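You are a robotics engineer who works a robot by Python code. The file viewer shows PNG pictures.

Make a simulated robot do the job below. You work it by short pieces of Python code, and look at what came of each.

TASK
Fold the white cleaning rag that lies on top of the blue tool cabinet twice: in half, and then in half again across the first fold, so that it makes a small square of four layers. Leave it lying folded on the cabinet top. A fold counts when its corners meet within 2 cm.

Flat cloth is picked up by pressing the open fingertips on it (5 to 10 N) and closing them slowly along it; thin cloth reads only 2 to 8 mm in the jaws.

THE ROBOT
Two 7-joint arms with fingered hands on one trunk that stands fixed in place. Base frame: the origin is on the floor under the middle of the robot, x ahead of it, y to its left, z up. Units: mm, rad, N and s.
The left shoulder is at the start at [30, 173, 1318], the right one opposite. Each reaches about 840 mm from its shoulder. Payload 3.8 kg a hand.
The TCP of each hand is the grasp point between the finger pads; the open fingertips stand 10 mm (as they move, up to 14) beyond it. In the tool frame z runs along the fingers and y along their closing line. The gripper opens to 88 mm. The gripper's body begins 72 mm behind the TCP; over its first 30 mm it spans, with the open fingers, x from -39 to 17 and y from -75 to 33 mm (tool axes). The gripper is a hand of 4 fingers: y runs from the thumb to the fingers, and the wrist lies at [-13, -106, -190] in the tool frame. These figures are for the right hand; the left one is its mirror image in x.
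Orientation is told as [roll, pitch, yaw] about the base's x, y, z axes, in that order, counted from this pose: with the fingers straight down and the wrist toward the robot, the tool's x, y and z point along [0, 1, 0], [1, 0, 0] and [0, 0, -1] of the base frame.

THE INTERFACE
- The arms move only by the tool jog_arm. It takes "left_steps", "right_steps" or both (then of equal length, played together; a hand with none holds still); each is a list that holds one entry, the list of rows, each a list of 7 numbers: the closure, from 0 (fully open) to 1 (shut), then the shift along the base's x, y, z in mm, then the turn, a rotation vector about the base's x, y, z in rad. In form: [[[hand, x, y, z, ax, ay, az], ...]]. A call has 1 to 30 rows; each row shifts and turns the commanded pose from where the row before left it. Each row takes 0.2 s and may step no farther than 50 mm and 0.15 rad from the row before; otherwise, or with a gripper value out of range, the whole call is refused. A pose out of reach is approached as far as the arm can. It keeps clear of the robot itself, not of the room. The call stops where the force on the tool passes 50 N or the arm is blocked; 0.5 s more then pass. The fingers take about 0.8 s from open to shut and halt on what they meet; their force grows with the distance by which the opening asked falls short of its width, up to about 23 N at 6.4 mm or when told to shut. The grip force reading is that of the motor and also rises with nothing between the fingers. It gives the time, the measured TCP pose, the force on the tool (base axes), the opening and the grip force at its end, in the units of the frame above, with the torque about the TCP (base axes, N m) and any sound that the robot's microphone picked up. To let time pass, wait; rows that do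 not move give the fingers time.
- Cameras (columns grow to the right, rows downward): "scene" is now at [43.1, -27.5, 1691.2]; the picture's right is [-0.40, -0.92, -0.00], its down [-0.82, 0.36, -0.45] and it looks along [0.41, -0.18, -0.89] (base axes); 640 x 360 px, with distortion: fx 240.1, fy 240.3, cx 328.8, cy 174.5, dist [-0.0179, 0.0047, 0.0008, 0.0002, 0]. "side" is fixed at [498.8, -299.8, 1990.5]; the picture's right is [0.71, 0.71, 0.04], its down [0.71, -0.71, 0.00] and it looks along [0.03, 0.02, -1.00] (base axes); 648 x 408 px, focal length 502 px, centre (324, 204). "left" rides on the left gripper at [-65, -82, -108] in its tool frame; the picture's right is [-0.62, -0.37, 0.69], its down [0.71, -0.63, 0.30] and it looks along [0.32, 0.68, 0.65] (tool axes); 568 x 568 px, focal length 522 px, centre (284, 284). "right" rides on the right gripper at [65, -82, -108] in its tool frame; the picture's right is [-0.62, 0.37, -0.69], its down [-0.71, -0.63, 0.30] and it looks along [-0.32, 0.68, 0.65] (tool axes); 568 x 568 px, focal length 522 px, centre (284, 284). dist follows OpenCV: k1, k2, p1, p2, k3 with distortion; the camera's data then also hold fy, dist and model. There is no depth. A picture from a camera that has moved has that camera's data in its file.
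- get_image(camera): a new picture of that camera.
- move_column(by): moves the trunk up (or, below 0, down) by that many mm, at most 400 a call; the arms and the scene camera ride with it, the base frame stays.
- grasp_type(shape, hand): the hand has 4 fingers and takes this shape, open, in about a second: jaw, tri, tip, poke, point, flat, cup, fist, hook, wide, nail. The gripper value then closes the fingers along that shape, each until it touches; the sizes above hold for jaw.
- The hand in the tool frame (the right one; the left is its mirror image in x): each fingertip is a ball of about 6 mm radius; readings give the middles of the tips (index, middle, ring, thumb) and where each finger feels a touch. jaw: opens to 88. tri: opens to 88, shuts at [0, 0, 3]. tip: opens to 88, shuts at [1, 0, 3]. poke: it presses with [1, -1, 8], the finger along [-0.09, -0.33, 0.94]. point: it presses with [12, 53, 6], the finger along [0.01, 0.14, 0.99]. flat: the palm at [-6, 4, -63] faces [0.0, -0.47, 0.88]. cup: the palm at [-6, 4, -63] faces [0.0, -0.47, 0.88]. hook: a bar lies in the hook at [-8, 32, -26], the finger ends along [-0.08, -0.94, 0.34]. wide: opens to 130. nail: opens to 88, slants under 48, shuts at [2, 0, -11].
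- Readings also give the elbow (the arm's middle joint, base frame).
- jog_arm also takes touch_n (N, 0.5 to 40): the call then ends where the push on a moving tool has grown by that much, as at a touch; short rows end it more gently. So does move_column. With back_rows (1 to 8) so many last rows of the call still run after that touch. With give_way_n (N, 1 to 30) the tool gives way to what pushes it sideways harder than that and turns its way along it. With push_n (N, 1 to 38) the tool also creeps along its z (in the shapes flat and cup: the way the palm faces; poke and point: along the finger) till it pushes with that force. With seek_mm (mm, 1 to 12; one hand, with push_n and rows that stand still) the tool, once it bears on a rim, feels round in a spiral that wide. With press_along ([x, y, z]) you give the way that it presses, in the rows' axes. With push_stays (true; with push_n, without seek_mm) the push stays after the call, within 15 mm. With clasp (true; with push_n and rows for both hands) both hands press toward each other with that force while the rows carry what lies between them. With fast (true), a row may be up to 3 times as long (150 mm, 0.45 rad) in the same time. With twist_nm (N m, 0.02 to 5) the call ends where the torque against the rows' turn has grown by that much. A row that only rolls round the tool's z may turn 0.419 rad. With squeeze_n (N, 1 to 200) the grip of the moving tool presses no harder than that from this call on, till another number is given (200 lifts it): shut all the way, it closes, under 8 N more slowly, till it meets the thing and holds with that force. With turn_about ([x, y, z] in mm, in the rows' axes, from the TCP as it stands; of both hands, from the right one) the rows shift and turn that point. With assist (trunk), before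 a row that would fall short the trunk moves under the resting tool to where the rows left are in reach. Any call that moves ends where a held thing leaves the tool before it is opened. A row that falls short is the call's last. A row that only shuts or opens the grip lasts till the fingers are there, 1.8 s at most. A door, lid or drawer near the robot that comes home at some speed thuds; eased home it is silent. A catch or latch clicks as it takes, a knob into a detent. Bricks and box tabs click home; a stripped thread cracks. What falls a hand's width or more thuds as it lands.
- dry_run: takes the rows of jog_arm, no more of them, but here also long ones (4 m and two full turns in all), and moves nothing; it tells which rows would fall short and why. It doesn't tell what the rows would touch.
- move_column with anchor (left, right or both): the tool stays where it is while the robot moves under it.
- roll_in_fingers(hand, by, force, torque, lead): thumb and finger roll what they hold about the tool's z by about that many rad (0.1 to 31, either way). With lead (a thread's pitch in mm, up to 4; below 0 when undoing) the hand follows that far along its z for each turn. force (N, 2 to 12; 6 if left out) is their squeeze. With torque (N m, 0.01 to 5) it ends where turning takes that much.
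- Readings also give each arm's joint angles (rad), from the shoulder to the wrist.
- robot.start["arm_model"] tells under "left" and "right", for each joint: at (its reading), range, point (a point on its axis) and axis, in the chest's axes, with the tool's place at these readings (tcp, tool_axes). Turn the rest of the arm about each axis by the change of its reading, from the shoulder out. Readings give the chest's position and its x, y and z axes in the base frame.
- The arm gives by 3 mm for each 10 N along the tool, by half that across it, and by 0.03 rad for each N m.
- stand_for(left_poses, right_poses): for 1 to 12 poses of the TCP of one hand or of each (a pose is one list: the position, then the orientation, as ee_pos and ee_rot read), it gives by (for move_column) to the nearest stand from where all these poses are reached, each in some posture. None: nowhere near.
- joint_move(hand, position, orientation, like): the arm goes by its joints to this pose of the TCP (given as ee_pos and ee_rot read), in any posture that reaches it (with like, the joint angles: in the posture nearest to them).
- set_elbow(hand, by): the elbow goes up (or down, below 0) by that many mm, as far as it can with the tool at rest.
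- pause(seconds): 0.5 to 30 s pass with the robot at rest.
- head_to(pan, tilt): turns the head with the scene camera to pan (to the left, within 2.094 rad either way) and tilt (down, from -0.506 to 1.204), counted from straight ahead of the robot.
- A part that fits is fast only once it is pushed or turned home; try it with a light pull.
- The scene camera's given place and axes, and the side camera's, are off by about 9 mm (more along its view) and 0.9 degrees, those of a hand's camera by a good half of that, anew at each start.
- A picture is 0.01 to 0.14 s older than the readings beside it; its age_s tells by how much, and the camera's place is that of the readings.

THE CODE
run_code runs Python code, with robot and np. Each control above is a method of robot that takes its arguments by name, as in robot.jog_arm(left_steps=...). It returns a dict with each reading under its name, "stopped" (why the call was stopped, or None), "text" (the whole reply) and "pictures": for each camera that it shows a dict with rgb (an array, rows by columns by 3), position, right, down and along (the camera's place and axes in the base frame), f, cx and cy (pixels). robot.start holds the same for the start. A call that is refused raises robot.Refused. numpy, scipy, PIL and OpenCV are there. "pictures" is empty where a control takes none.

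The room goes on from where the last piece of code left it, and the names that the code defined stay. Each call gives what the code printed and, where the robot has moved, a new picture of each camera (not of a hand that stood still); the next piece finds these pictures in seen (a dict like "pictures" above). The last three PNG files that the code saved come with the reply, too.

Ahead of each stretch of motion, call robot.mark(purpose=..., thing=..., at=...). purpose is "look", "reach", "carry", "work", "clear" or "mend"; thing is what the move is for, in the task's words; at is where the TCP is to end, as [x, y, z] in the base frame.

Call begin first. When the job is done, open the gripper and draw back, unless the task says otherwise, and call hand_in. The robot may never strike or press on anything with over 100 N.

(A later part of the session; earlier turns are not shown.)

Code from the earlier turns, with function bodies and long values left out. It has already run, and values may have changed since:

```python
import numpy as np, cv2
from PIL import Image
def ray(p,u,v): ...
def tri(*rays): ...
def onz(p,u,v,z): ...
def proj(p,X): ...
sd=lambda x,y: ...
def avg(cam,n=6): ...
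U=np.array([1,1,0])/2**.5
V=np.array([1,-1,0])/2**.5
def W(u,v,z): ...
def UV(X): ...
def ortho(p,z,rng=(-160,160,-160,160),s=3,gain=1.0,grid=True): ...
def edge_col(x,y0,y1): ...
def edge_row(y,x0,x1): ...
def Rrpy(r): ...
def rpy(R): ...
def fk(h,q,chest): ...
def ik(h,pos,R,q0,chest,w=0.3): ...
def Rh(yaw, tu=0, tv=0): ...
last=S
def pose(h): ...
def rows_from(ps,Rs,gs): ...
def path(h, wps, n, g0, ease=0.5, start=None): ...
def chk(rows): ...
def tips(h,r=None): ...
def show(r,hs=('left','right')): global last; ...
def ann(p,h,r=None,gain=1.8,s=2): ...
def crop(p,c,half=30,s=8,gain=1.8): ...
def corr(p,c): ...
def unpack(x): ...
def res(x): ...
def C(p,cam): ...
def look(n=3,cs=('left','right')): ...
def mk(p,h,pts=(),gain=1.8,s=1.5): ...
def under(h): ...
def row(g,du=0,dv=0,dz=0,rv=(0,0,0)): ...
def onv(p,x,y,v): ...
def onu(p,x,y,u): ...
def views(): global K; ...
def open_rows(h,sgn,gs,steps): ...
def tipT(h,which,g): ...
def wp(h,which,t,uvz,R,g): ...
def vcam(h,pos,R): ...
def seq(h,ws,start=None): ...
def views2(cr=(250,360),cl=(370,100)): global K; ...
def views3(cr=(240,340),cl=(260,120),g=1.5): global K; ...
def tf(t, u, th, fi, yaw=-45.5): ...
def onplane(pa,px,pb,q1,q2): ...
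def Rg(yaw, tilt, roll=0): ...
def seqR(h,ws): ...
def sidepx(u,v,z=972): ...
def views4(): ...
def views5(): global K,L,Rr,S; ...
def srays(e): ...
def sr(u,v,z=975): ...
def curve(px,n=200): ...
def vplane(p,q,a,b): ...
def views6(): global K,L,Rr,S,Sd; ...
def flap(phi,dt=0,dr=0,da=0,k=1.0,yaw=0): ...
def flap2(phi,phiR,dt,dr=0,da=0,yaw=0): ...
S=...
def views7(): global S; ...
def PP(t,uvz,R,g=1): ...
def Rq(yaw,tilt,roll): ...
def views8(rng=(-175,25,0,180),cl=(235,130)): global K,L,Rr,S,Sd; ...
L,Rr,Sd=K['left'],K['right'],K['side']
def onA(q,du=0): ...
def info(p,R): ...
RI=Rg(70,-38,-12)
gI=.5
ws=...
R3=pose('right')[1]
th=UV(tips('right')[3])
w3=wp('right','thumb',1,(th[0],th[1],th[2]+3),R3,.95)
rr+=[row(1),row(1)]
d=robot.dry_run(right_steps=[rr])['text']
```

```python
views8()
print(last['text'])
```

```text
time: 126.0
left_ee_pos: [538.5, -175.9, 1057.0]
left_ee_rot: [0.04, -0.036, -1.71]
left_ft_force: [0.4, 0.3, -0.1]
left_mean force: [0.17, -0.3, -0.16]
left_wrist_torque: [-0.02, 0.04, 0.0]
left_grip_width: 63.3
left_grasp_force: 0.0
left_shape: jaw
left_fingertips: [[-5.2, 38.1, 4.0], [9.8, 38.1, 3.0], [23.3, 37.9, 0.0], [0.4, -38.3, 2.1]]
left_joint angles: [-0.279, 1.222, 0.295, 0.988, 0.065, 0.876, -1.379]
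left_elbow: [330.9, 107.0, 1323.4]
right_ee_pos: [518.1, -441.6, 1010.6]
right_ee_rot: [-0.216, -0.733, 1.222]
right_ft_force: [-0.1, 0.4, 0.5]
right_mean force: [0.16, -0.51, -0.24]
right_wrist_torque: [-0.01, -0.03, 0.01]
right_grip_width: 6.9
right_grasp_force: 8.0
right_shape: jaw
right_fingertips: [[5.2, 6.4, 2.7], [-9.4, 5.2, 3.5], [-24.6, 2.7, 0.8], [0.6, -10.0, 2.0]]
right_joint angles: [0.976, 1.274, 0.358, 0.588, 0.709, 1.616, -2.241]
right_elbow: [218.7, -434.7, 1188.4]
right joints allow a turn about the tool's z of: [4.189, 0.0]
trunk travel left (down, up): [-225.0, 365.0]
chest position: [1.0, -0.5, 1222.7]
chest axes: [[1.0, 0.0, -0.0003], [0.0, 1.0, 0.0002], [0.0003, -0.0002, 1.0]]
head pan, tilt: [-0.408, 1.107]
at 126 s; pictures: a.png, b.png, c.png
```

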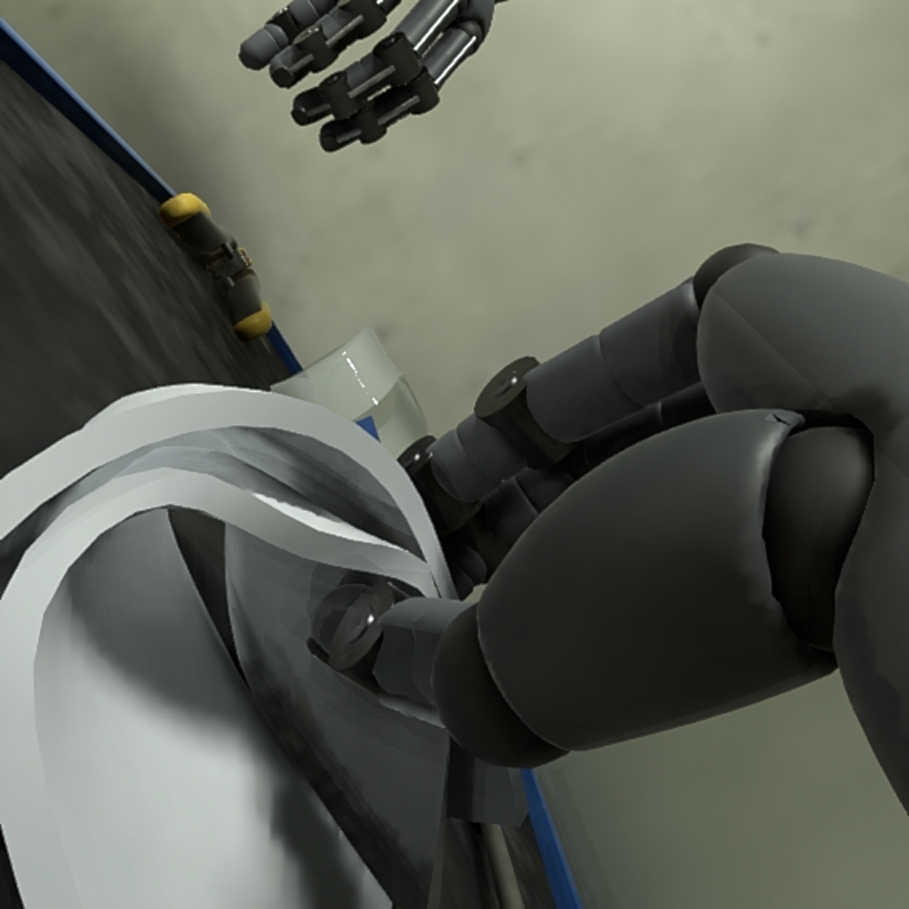

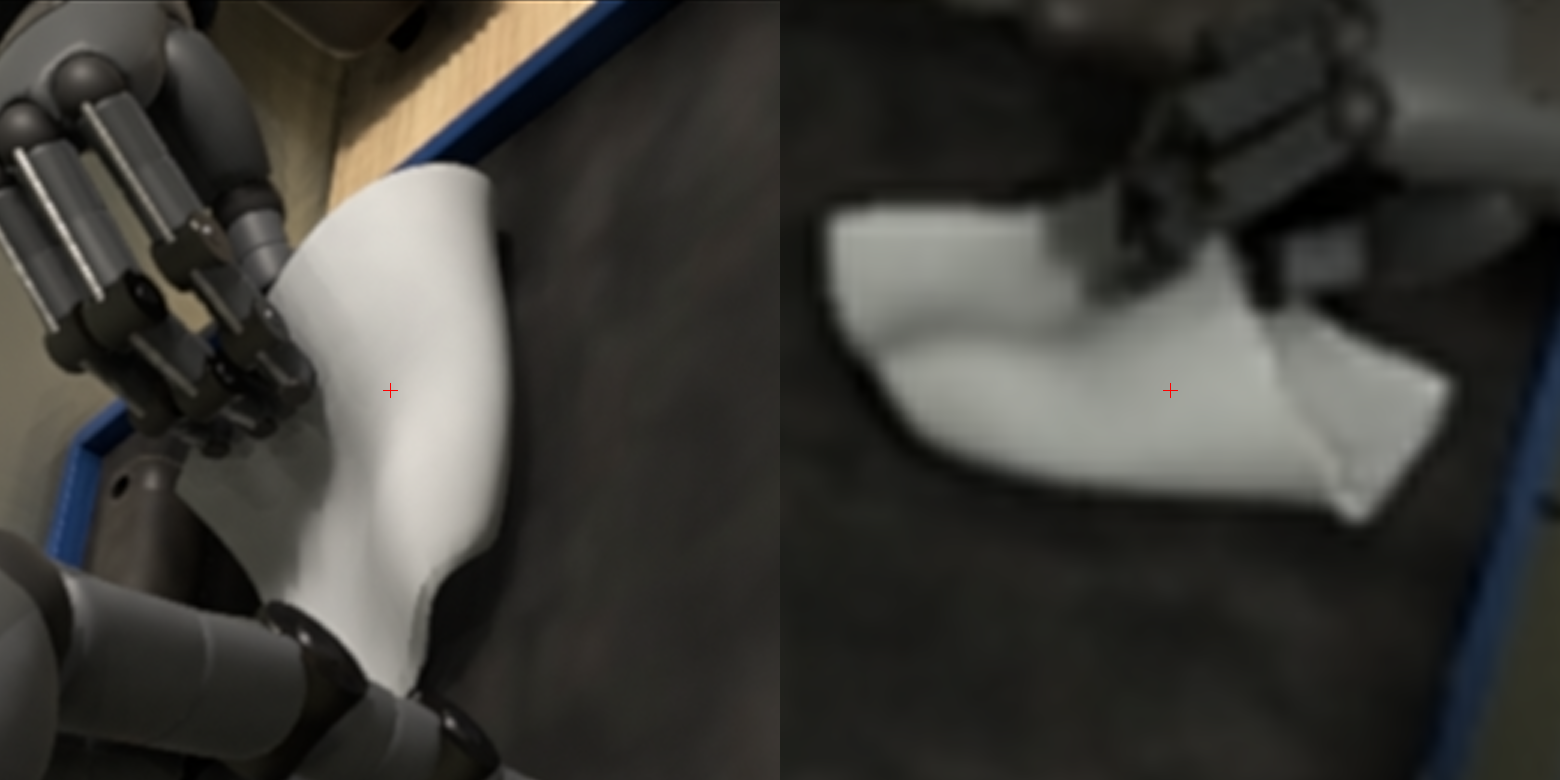

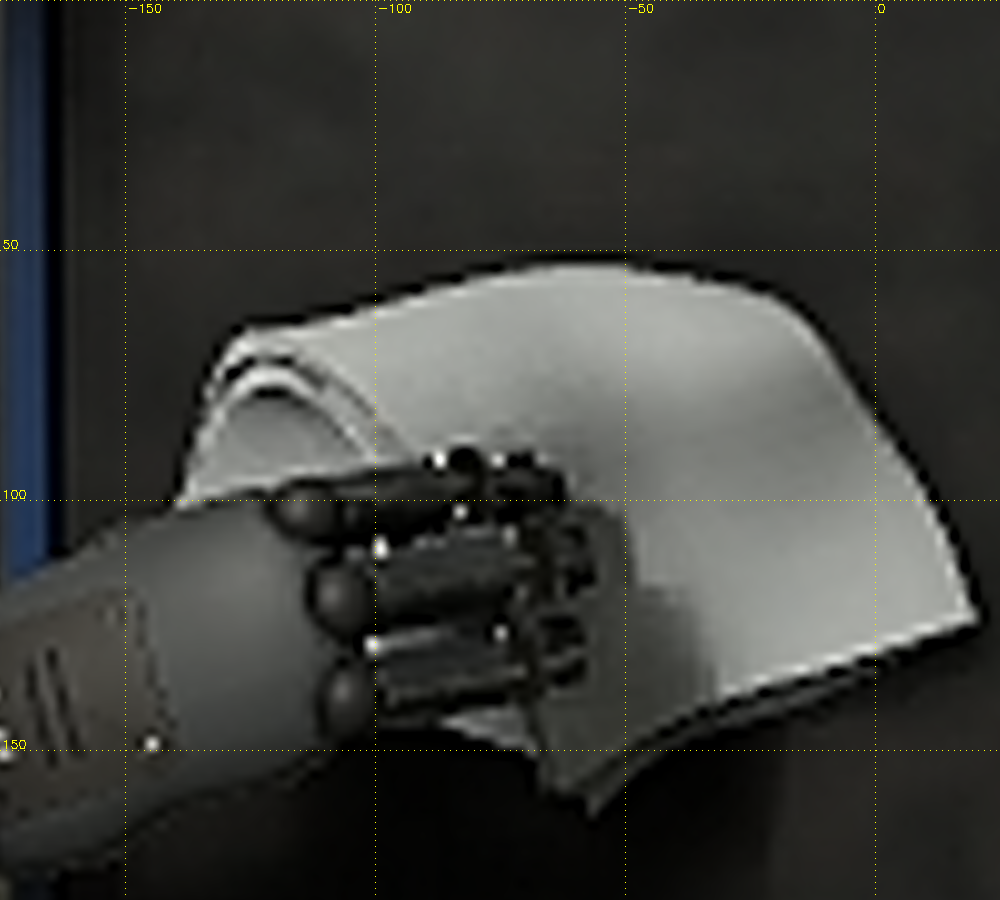

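```python
p,R=pose('right')
print([UV(t).round(1).tolist() for t in tips('right')])
for ro in (-12,0,12):
    R1=Rg(25,-45,ro); print(ro,'tool -x',np.round([-R1[:,0]@U,-R1[:,0]@V,-R1[2,0]],2),'y',np.round([R1[:,1]@U,R1[:,1]@V,R1[2,1]],2),'z',np.round([R1[:,2]@U,R1[:,2]@V,R1[2,2]],2))
print('now -x',np.round([-R[:,0]@U,-R[:,0]@V,-R[2,0]],2))
pt=R.T@(W(-71,102,1007)-p); print('pinch in tool',pt.round(1))
def wpp(t,uvz,R_,g=1): return (t,W(*uvz)-R_@pt,R_,g)
for ro in (-12,0,10):
  for ti in (-45,-55):
    wps=[wpp(.5,(-95,86,1021),Rg(48,(-42+ti)/2,(-12+ro)/2)),wpp(1,(-114,66,1018),Rg(25,ti,ro))]
    rows=path('right',wps,14,1)
    d=robot.dry_run(right_steps=[rows]); print(ro,ti,chk(rows),info(wps[-1][1],wps[-1][2]),d['text'][:300])
```

```text
[[-66.4, 93.8, 1012.1], [-62.5, 107.9, 1013.0], [-61.7, 123.3, 1015.7], [-76.6, 103.3, 1002.4]]
-12 tool -x [-0.47  0.87  0.15] y [0.66 0.24 0.71] z [ 0.58  0.43 -0.69]
0 tool -x [-0.34  0.94 -0.  ] y [0.66 0.24 0.71] z [ 0.66  0.24 -0.71]
12 tool -x [-0.2   0.97 -0.15] y [0.66 0.24 0.71] z [ 0.72  0.04 -0.69]
now -x [0.28 0.95 0.16]
pinch in tool [-0.5 -2.7  2.6]
-12 -45 (np.float64(5.3), np.float64(0.073)) ('wrist', [-300.0, -31.0, 1080.0], 'cam', [-200.0, -58.0, 1029.0], 'thenar', [-181.0, 27.0, 1028.0]) every row is in reach
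right fingertips at the last pose, as now bent (base frame): [[467.0, -440.0, 1023.0], [470.0, -454.0, 1023.0], [471.0, -469.0, 1026.0], [457.0, -449.0, 1012.0]]
-12 -55 (np.float64(5.3), np.float64(0.076)) ('wrist', [-307.0, -34.0, 1043.0], 'cam', [-200.0, -58.0, 1007.0], 'thenar', [-182.0, 27.0, 1014.0]) every row is in reach
right fingertips at the last pose, as now bent (base frame): [[466.0, -440.0, 1024.0], [469.0, -454.0, 1024.0], [469.0, -470.0, 1026.0], [457.0, -449.0, 1011.0]]
0 -45 (np.float64(5.3), np.float64(0.062)) ('wrist', [-315.0, 6.0, 1081.0], 'cam', [-218.0, -41.0, 1040.0], 'thenar', [-187.0, 39.0, 1029.0]) every row is in reach
right fingertips at the last pose, as now bent (base frame): [[466.0, -440.0, 1023.0], [471.0, -454.0, 1022.0], [474.0, -469.0, 1023.0], [456.0, -449.0, 1012.0]]
0 -55 (np.float64(5.3), np.float64(0.063)) ('wrist', [-322.0, 4.0, 1044.0], 'cam', [-219.0, -42.0, 1016.0], 'thenar', [-187.0, 39.0, 1015.0]) every row is in reach
right fingertips at the last pose, as now bent (base frame): [[465.0, -441.0, 1024.0], [470.0, -454.0, 1023.0], [473.0, -469.0, 1023.0], [457.0, -449.0, 1011.0]]
10 -45 (np.float64(5.3), np.float64(0.055)) ('wrist', [-323.0, 39.0, 1078.0], 'cam', [-231.0, -25.0, 1047.0], 'thenar', [-190.0, 49.0, 1028.0]) every row is in reach
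right fingertips at the last pose, as now bent (base frame): [[466.0, -440.0, 1024.0], [472.0, -453.0, 1021.0], [477.0, -467.0, 1020.0], [456.0, -449.0, 1012.0]]
10 -55 (np.float64(5.3), np.float64(0.055)) ('wrist', [-330.0, 36.0, 1041.0], 'cam', [-234.0, -26.0, 1022.0], 'thenar', [-191.0, 49.0, 1015.0]) every row is in reach
right fingertips at the last pose, as now bent (base frame): [[464.0, -441.0, 1025.0], [471.0, -453.0, 1022.0], [476.0, -468.0, 1020.0], [457.0, -449.0, 1011.0]]
at 126 s; pictures: scene, side
```

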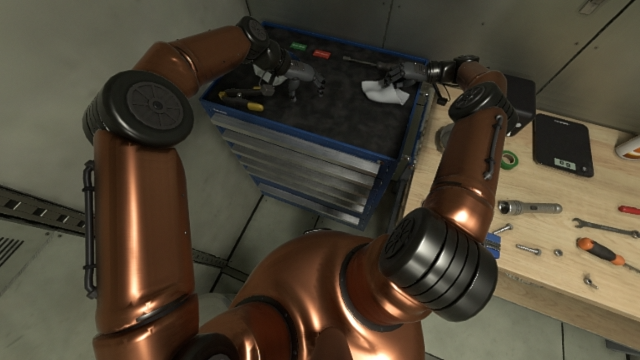

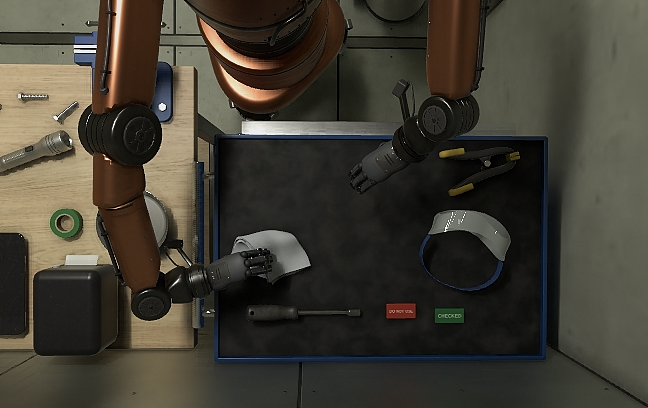

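```python
X,e=tri(ray(Sd,66,222),ray(S,509,160)); print('tape',UV(X),e)
Image.fromarray(np.hstack([crop(Sd,(135,220),60,6,1.2),crop(S,(455,130),45,8,1.4)])).save('a.png')
st=robot.start['pictures']
Image.fromarray(np.hstack([crop(st['side'],(135,220),60,6,1.2),cv2.resize(np.asarray(st['scene']['rgb']),(1280,720))])).save('b.png')
```

```text
tape [-499.71236226   40.94148263  928.6       ] [9.5, 9.5]
at 126 s; pictures: a.png, b.png
```

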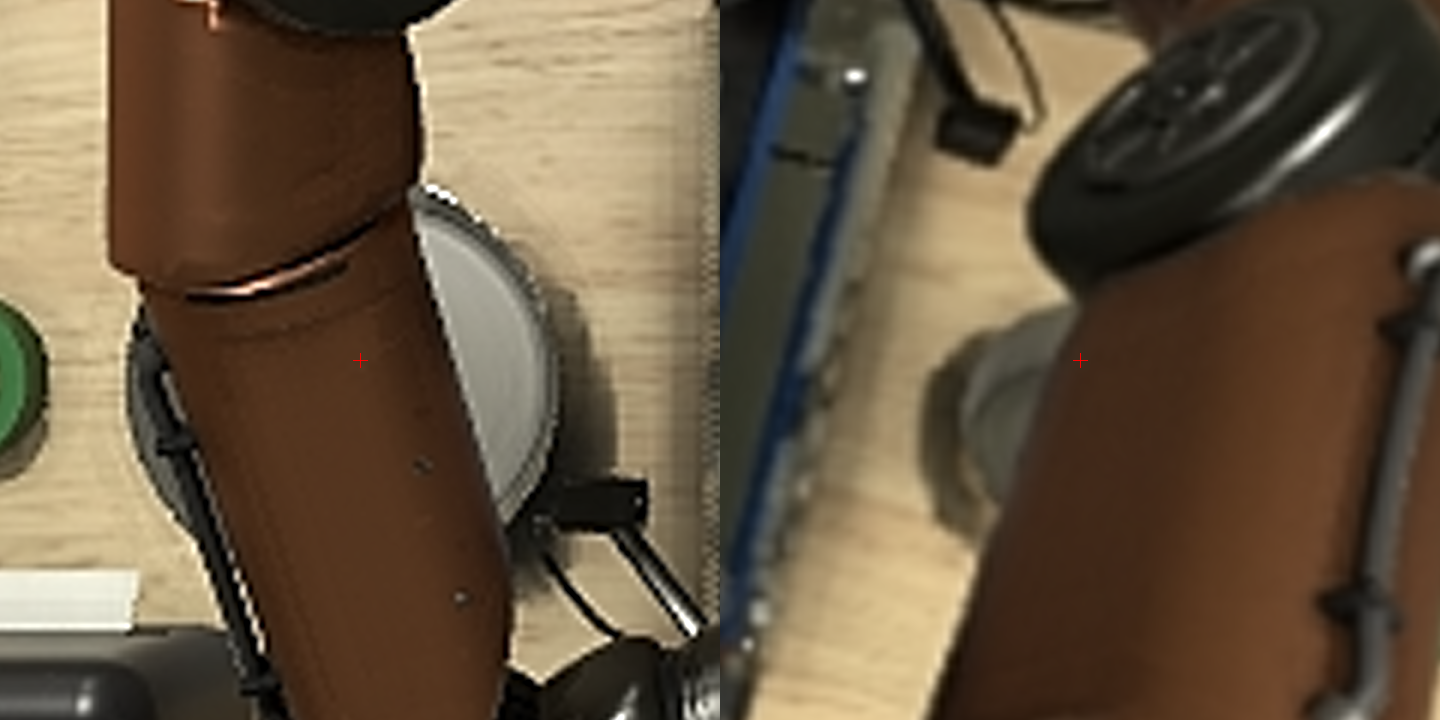

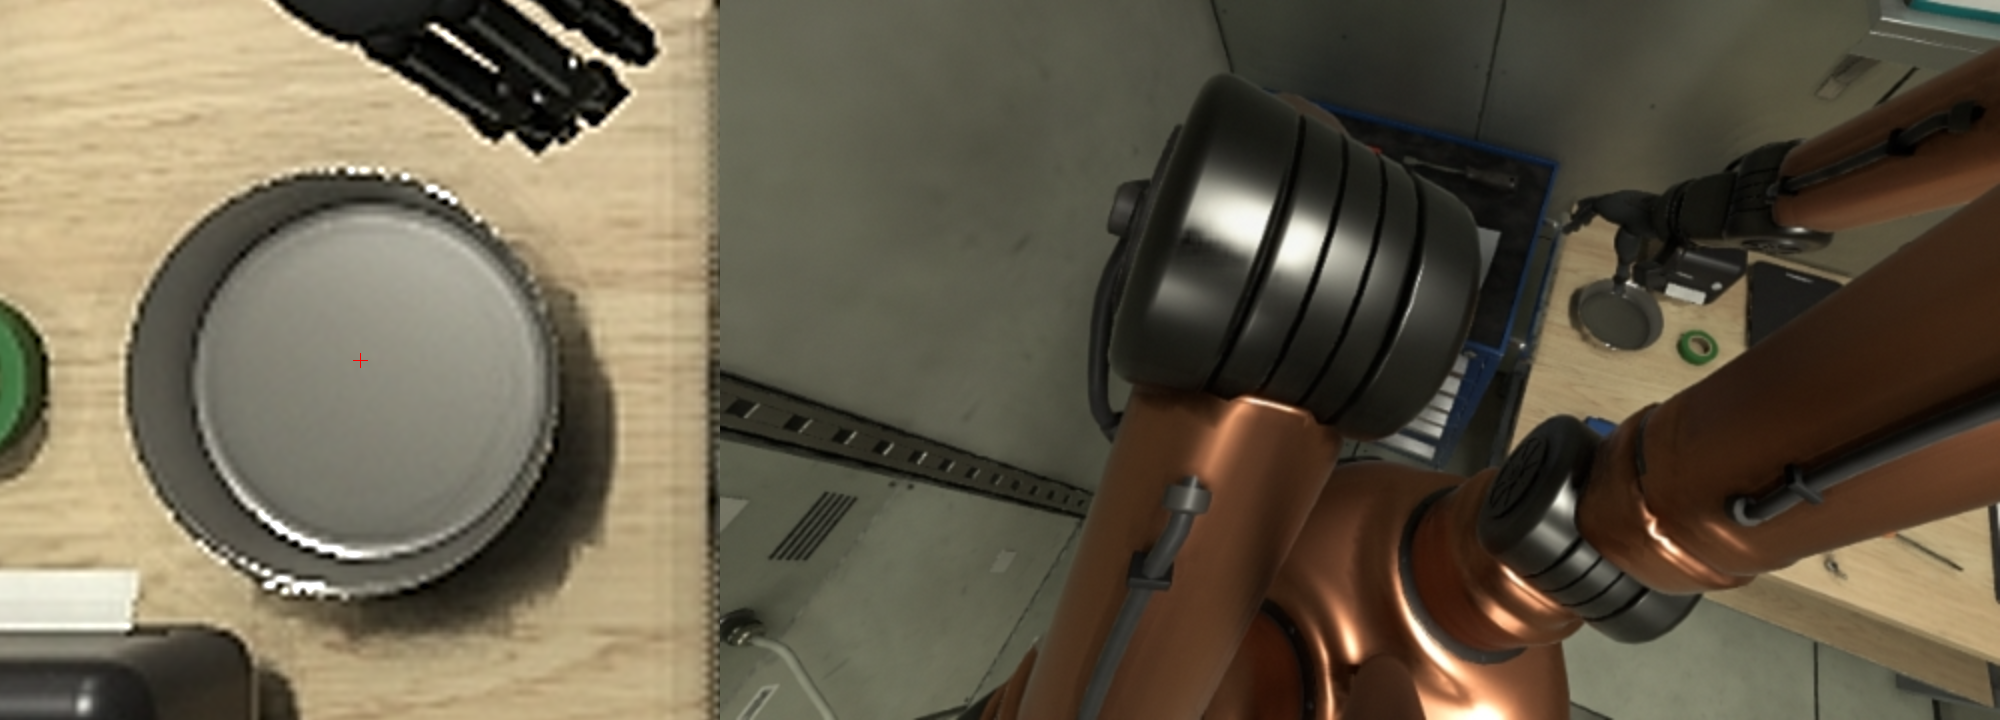

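```python
wps=[wpp(.5,(-96,87,1021),Rg(48,-44,-10)),wpp(1,(-115,66,1018),Rg(25,-45,-8))]
rows=path('right',wps,14,1)
robot.mark(purpose='mend',thing='white cleaning rag: carry the upper flap over the lower corners',at=wps[-1][1].round(1).tolist())
r=robot.jog_arm(right_steps=[rows]); show(r,('right',))
views8()
```

```text
t 129.4 stopped None
right uvz [-115.7   64.8 1020.9] rot [ -7.7 -44.6  25. ] F [0.0, 0.7, -0.3] w 3.1 gf 8.0 q [1.429, 0.834, 0.572, 1.782, 1.417, 0.869, -2.937] elb [-402. -180. 1313.]
   tips [[-106.7, 62.3, 1022.5], [-115.1, 74.8, 1022.2], [-124.2, 86.6, 1022.4], [-122.0, 64.0, 1012.5]]
at 129 s; pictures: scene, right, side, a.png, b.png, c.png
```

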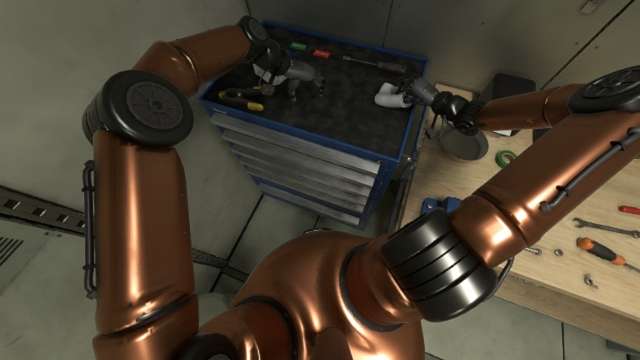

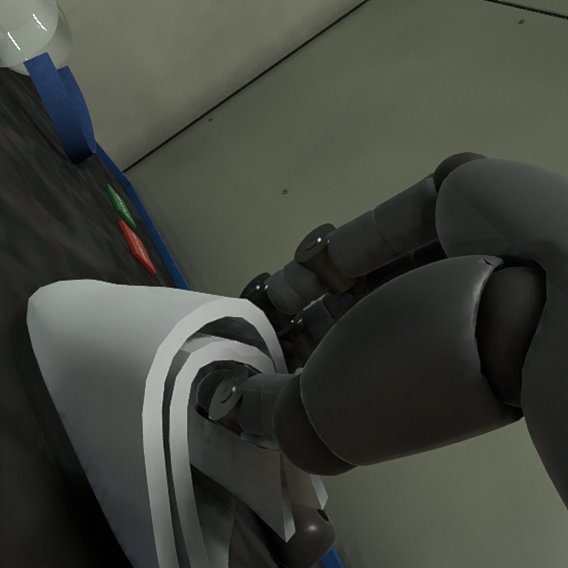

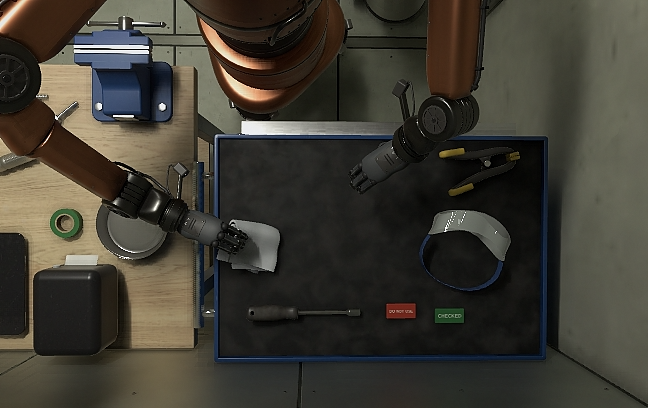

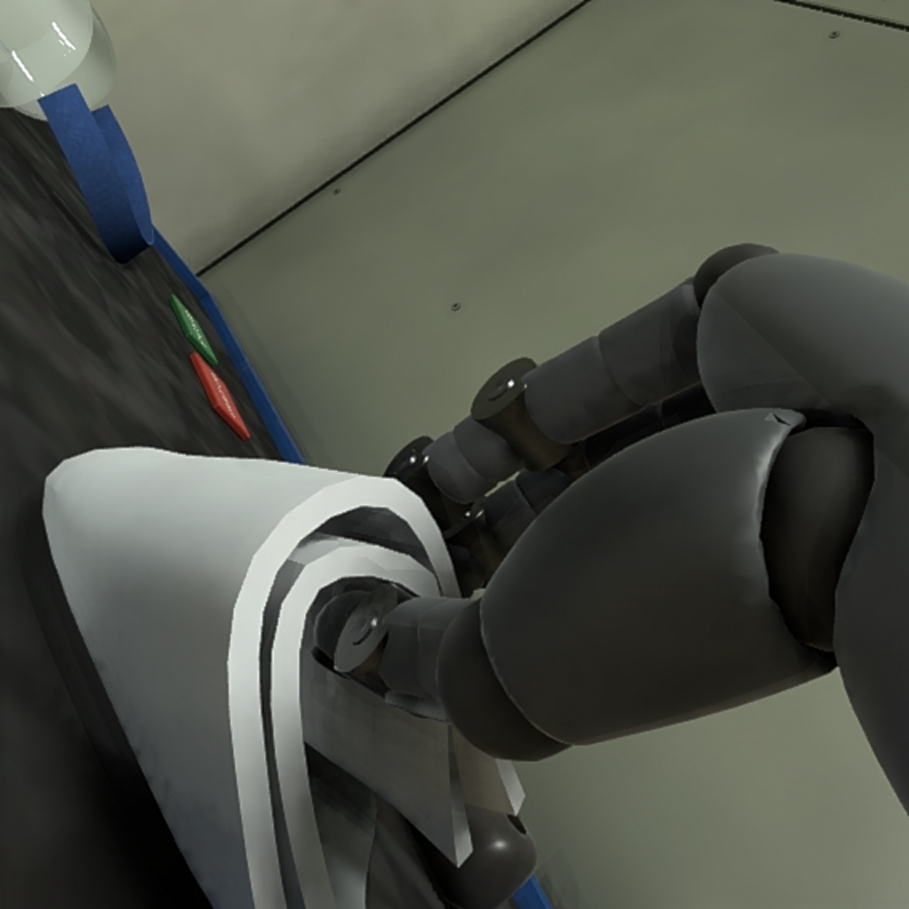

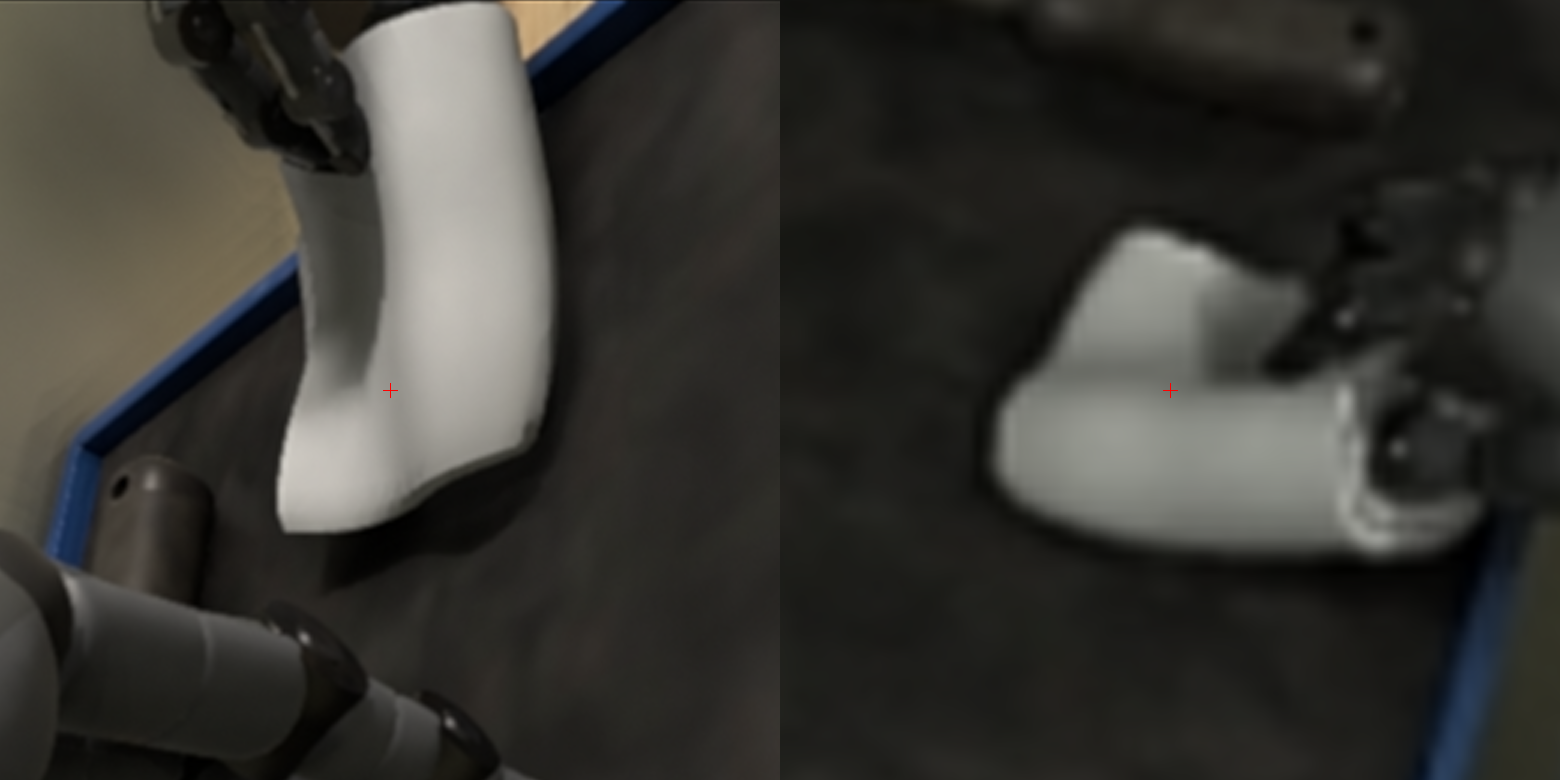

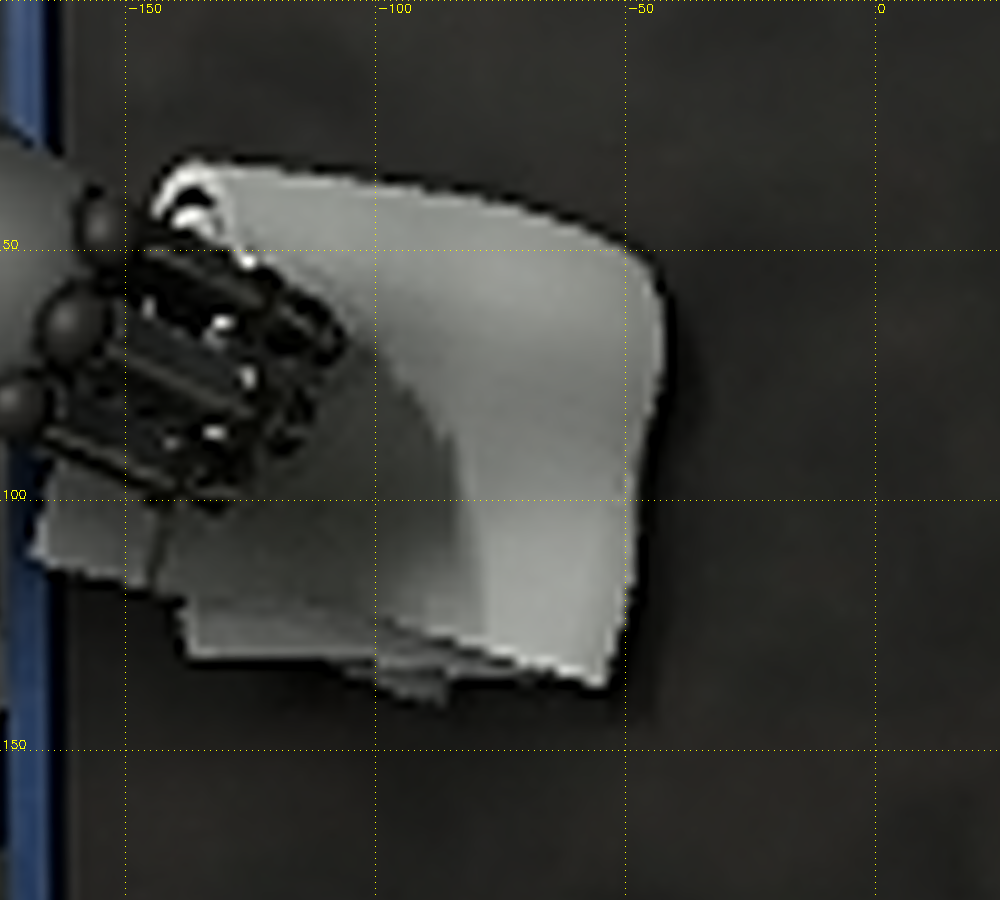

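```python
Sd=C(avg('side',16),'side')
Image.fromarray(ortho(Sd,978,rng=(-185,-75,60,155),s=9,gain=1.7)).save('c.png')
Image.fromarray(crop(S,(398,98),22,20,1.6)).save('b.png')
# upper corners from right cam + side
for nm,px,uv in (('A',(518/1.6,812/1.6),(-146,117)),('B',(460/1.6,862/1.6),(-137,131))):
    X,e=tri(ray(Rr,*px),sr(*uv,978)); print(nm,UV(X).round(1),e)
X,e=tri(ray(L,235-130+283/3,530/3),sr(-54,137,978)); print('UF',UV(X).round(1),e)
Image.fromarray(crop(L,(235,130),130,4,2.0)).save('a.png')
```

```text
A [-140.4  112.5 1014.1] [0.1, 0.1]
B [-134.4  128.4  996.5] [0.1, 0.1]
UF [-54.  136.3 981.4] [0.3, 0.3]
at 129 s; pictures: c.png, b.png, a.png
```

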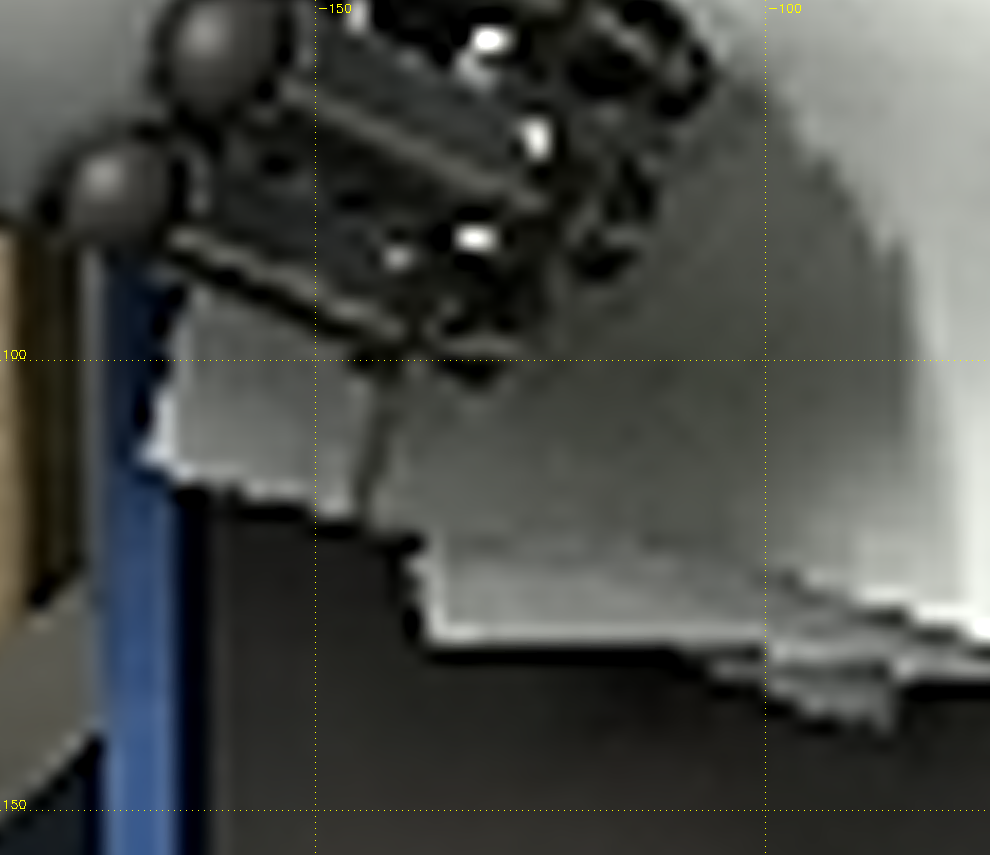

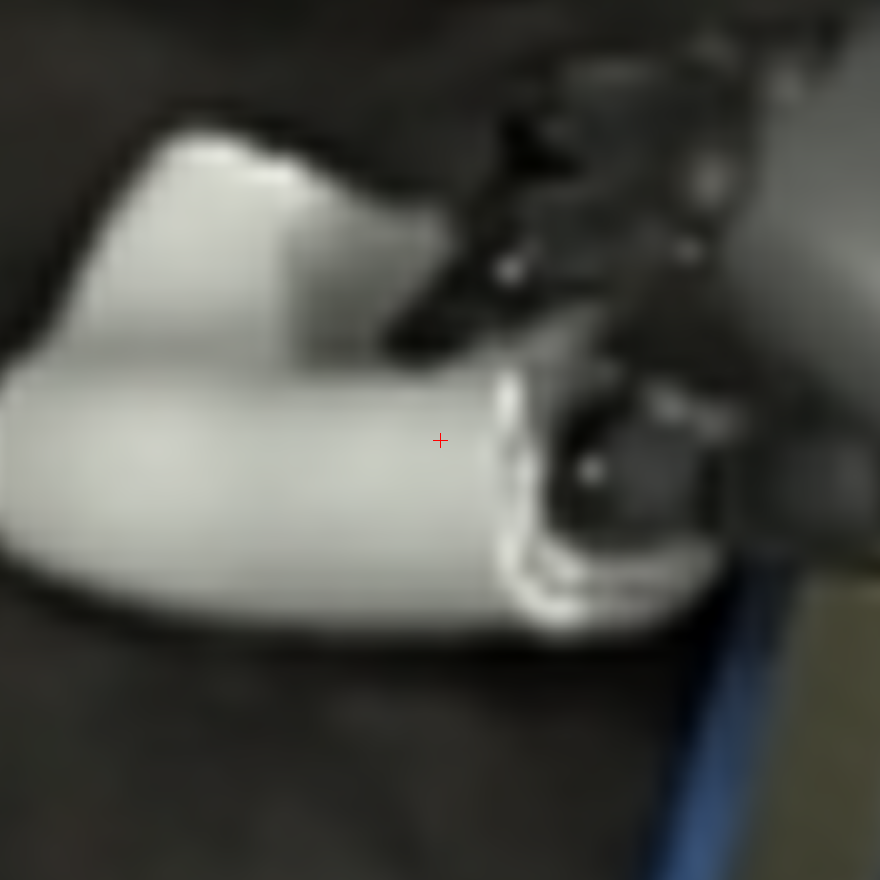

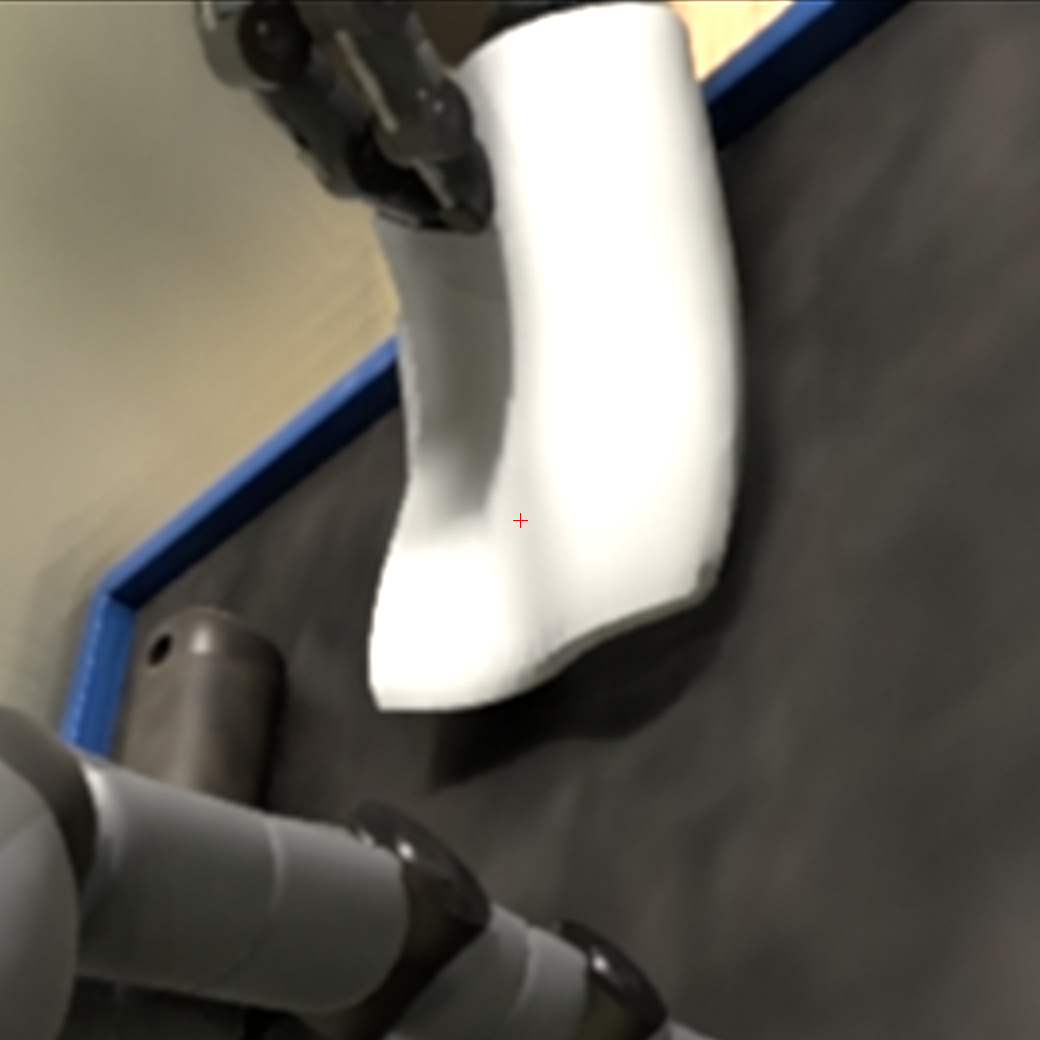

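```python
am=robot.start['arm_model']['right']
print({k:(v if k in('tcp',) else None) for k,v in am.items()} if isinstance(am,dict) else am)
try:
    print([j['range'] for j in am['joints']])
except Exception as e: print(am)
for yaw,ti,ro in ((0,-48,0),(5,-50,0),(-5,-48,5),(10,-50,-5)):
    wps=[wpp(1,(-121,60,1004),Rg(yaw,ti,ro))]
    rows=path('right',wps,10,1)
    d=robot.dry_run(right_steps=[rows]); print(yaw,ti,ro,chk(rows),info(wps[-1][1],wps[-1][2]),d['text'][:200])
```

```text
{'at': None, 'range': None, 'point': None, 'axis': None, 'slides': None, 'tcp': [271.7, -413.6, -130.6], 'tool_axes': None}
{'at': [0.96587, -0.06528, -0.04119, 2.3918, -2.00661, -0.40823, 1.03638], 'range': [[-2.25147, 2.25147], [-1.46608, 2.05949], [-2.56563, 2.56563], [0.03491, 2.56563], [-2.86234, 2.86234], [-2.00713, 2.00713], [-3.00197, 3.00197]], 'point': [[29.8, -119.0, -152.3], [29.8, -173.2, -3.7], [26.2, -201.4, 88.7], [36.7, -296.1, 296.4], [86.8, -356.9, 232.2], [165.9, -426.1, 59.2], [208.0, -426.1, 3.3]], 'axis': [[0.0002, 0.3427, -0.9394], [0.8226, 0.5342, 0.195], [-0.0373, -0.2916, 0.9558], [0.8452, 0.5011, 0.1858], [0.3907, -0.3419, -0.8547], [-0.6875, 0.5091, -0.5179], [0.6016, -0.0002, -0.7988]], 'slides': [False, False, False, False, False, False, False], 'tcp': [271.7, -413.6, -130.6], 'tool_axes': [[0.0, 1.0, -0.0003], [1.0, 0.0, -0.0003], [-0.0003, -0.0003, -1.0]]}
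0 -48 0 (np.float64(1.9), np.float64(0.045)) ('wrist', [-280.0, -81.0, 1056.0], 'cam', [-170.0, -82.0, 1019.0], 'thenar', [-176.0, 4.0, 1011.0]) every row is in reach
right fingertips at the last pose, as now bent (base frame): [[461.0, -442.0, 1011.0], [459.0, -457.0, 1009.0], [456.0, -471.0, 1008.0], [449.0, -449.0, 998.0]]
5 -50 0 (np.float64(1.9), np.float64(0.036)) ('wrist', [-293.0, -68.0, 1049.0], 'cam', [-183.0, -77.0, 1014.0], 'thenar', [-181.0, 9.0, 1008.0]) every row is in reach
right fingertips at the last pose, as now bent (base frame): [[460.0, -441.0, 1011.0], [460.0, -456.0, 1009.0], [458.0, -471.0, 1008.0], [449.0, -449.0, 998.0]]
-5 -48 5 (np.float64(1.9), np.float64(0.051)) ('wrist', [-279.0, -83.0, 1055.0], 'cam', [-168.0, -82.0, 1023.0], 'thenar', [-175.0, 3.0, 1011.0]) every row is in reach
right fingertips at the last pose, as now bent (base frame): [[461.0, -442.0, 1011.0], [459.0, -457.0, 1009.0], [456.0, -471.0, 1007.0], [449.0, -448.0, 998.0]]
10 -50 -5 (np.float64(1.9), np.float64(0.032)) ('wrist', [-294.0, -66.0, 1049.0], 'cam', [-185.0, -76.0, 1010.0], 'thenar', [-182.0, 10.0, 1008.0]) every row is in reach
right fingertips at the last pose, as now bent (base frame): [[460.0, -441.0, 1010.0], [460.0, -456.0, 1010.0], [458.0, -471.0, 1009.0], [449.0, -450.0, 998.0]]
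at 129 s; pictures: scene, side
```

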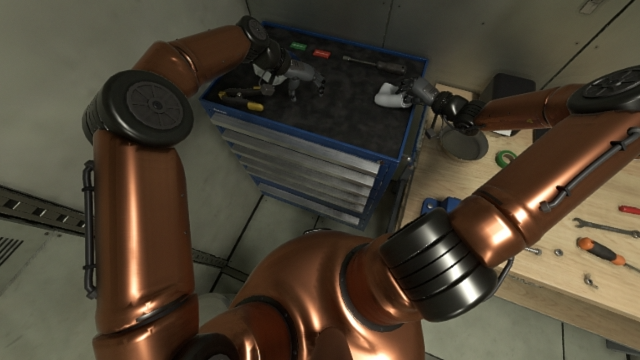

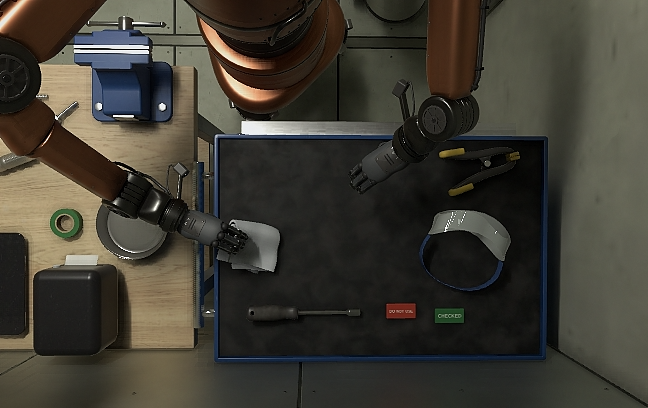

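```python
wps=[wpp(.4,(-116,65,1006),Rg(21,-47,-3)),wpp(1,(-120,61,1004),Rg(5,-48,0))]
rows=path('right',wps,12,1)
robot.mark(purpose='mend',thing='white cleaning rag: square the upper flap over the lower half',at=wps[-1][1].round(1).tolist())
r=robot.jog_arm(right_steps=[rows]); show(r,('right',))
views8(rng=(-185,15,0,180))
```

```text
t 132.2 stopped None
right uvz [-119.3   62.6 1007.5] rot [ -0.1 -48.2   5. ] F [-0.8, 0.3, 0.0] w 2.9 gf 8.0 q [1.923, 1.555, 1.4, 1.943, 1.028, 0.065, -3.002] elb [-491. -281. 1112.]
   tips [[-110.2, 62.5, 1010.1], [-121.3, 72.5, 1008.3], [-132.5, 82.0, 1007.2], [-124.3, 60.0, 998.6]]
at 132 s; pictures: scene, right, side, a.png, b.png, c.png
```

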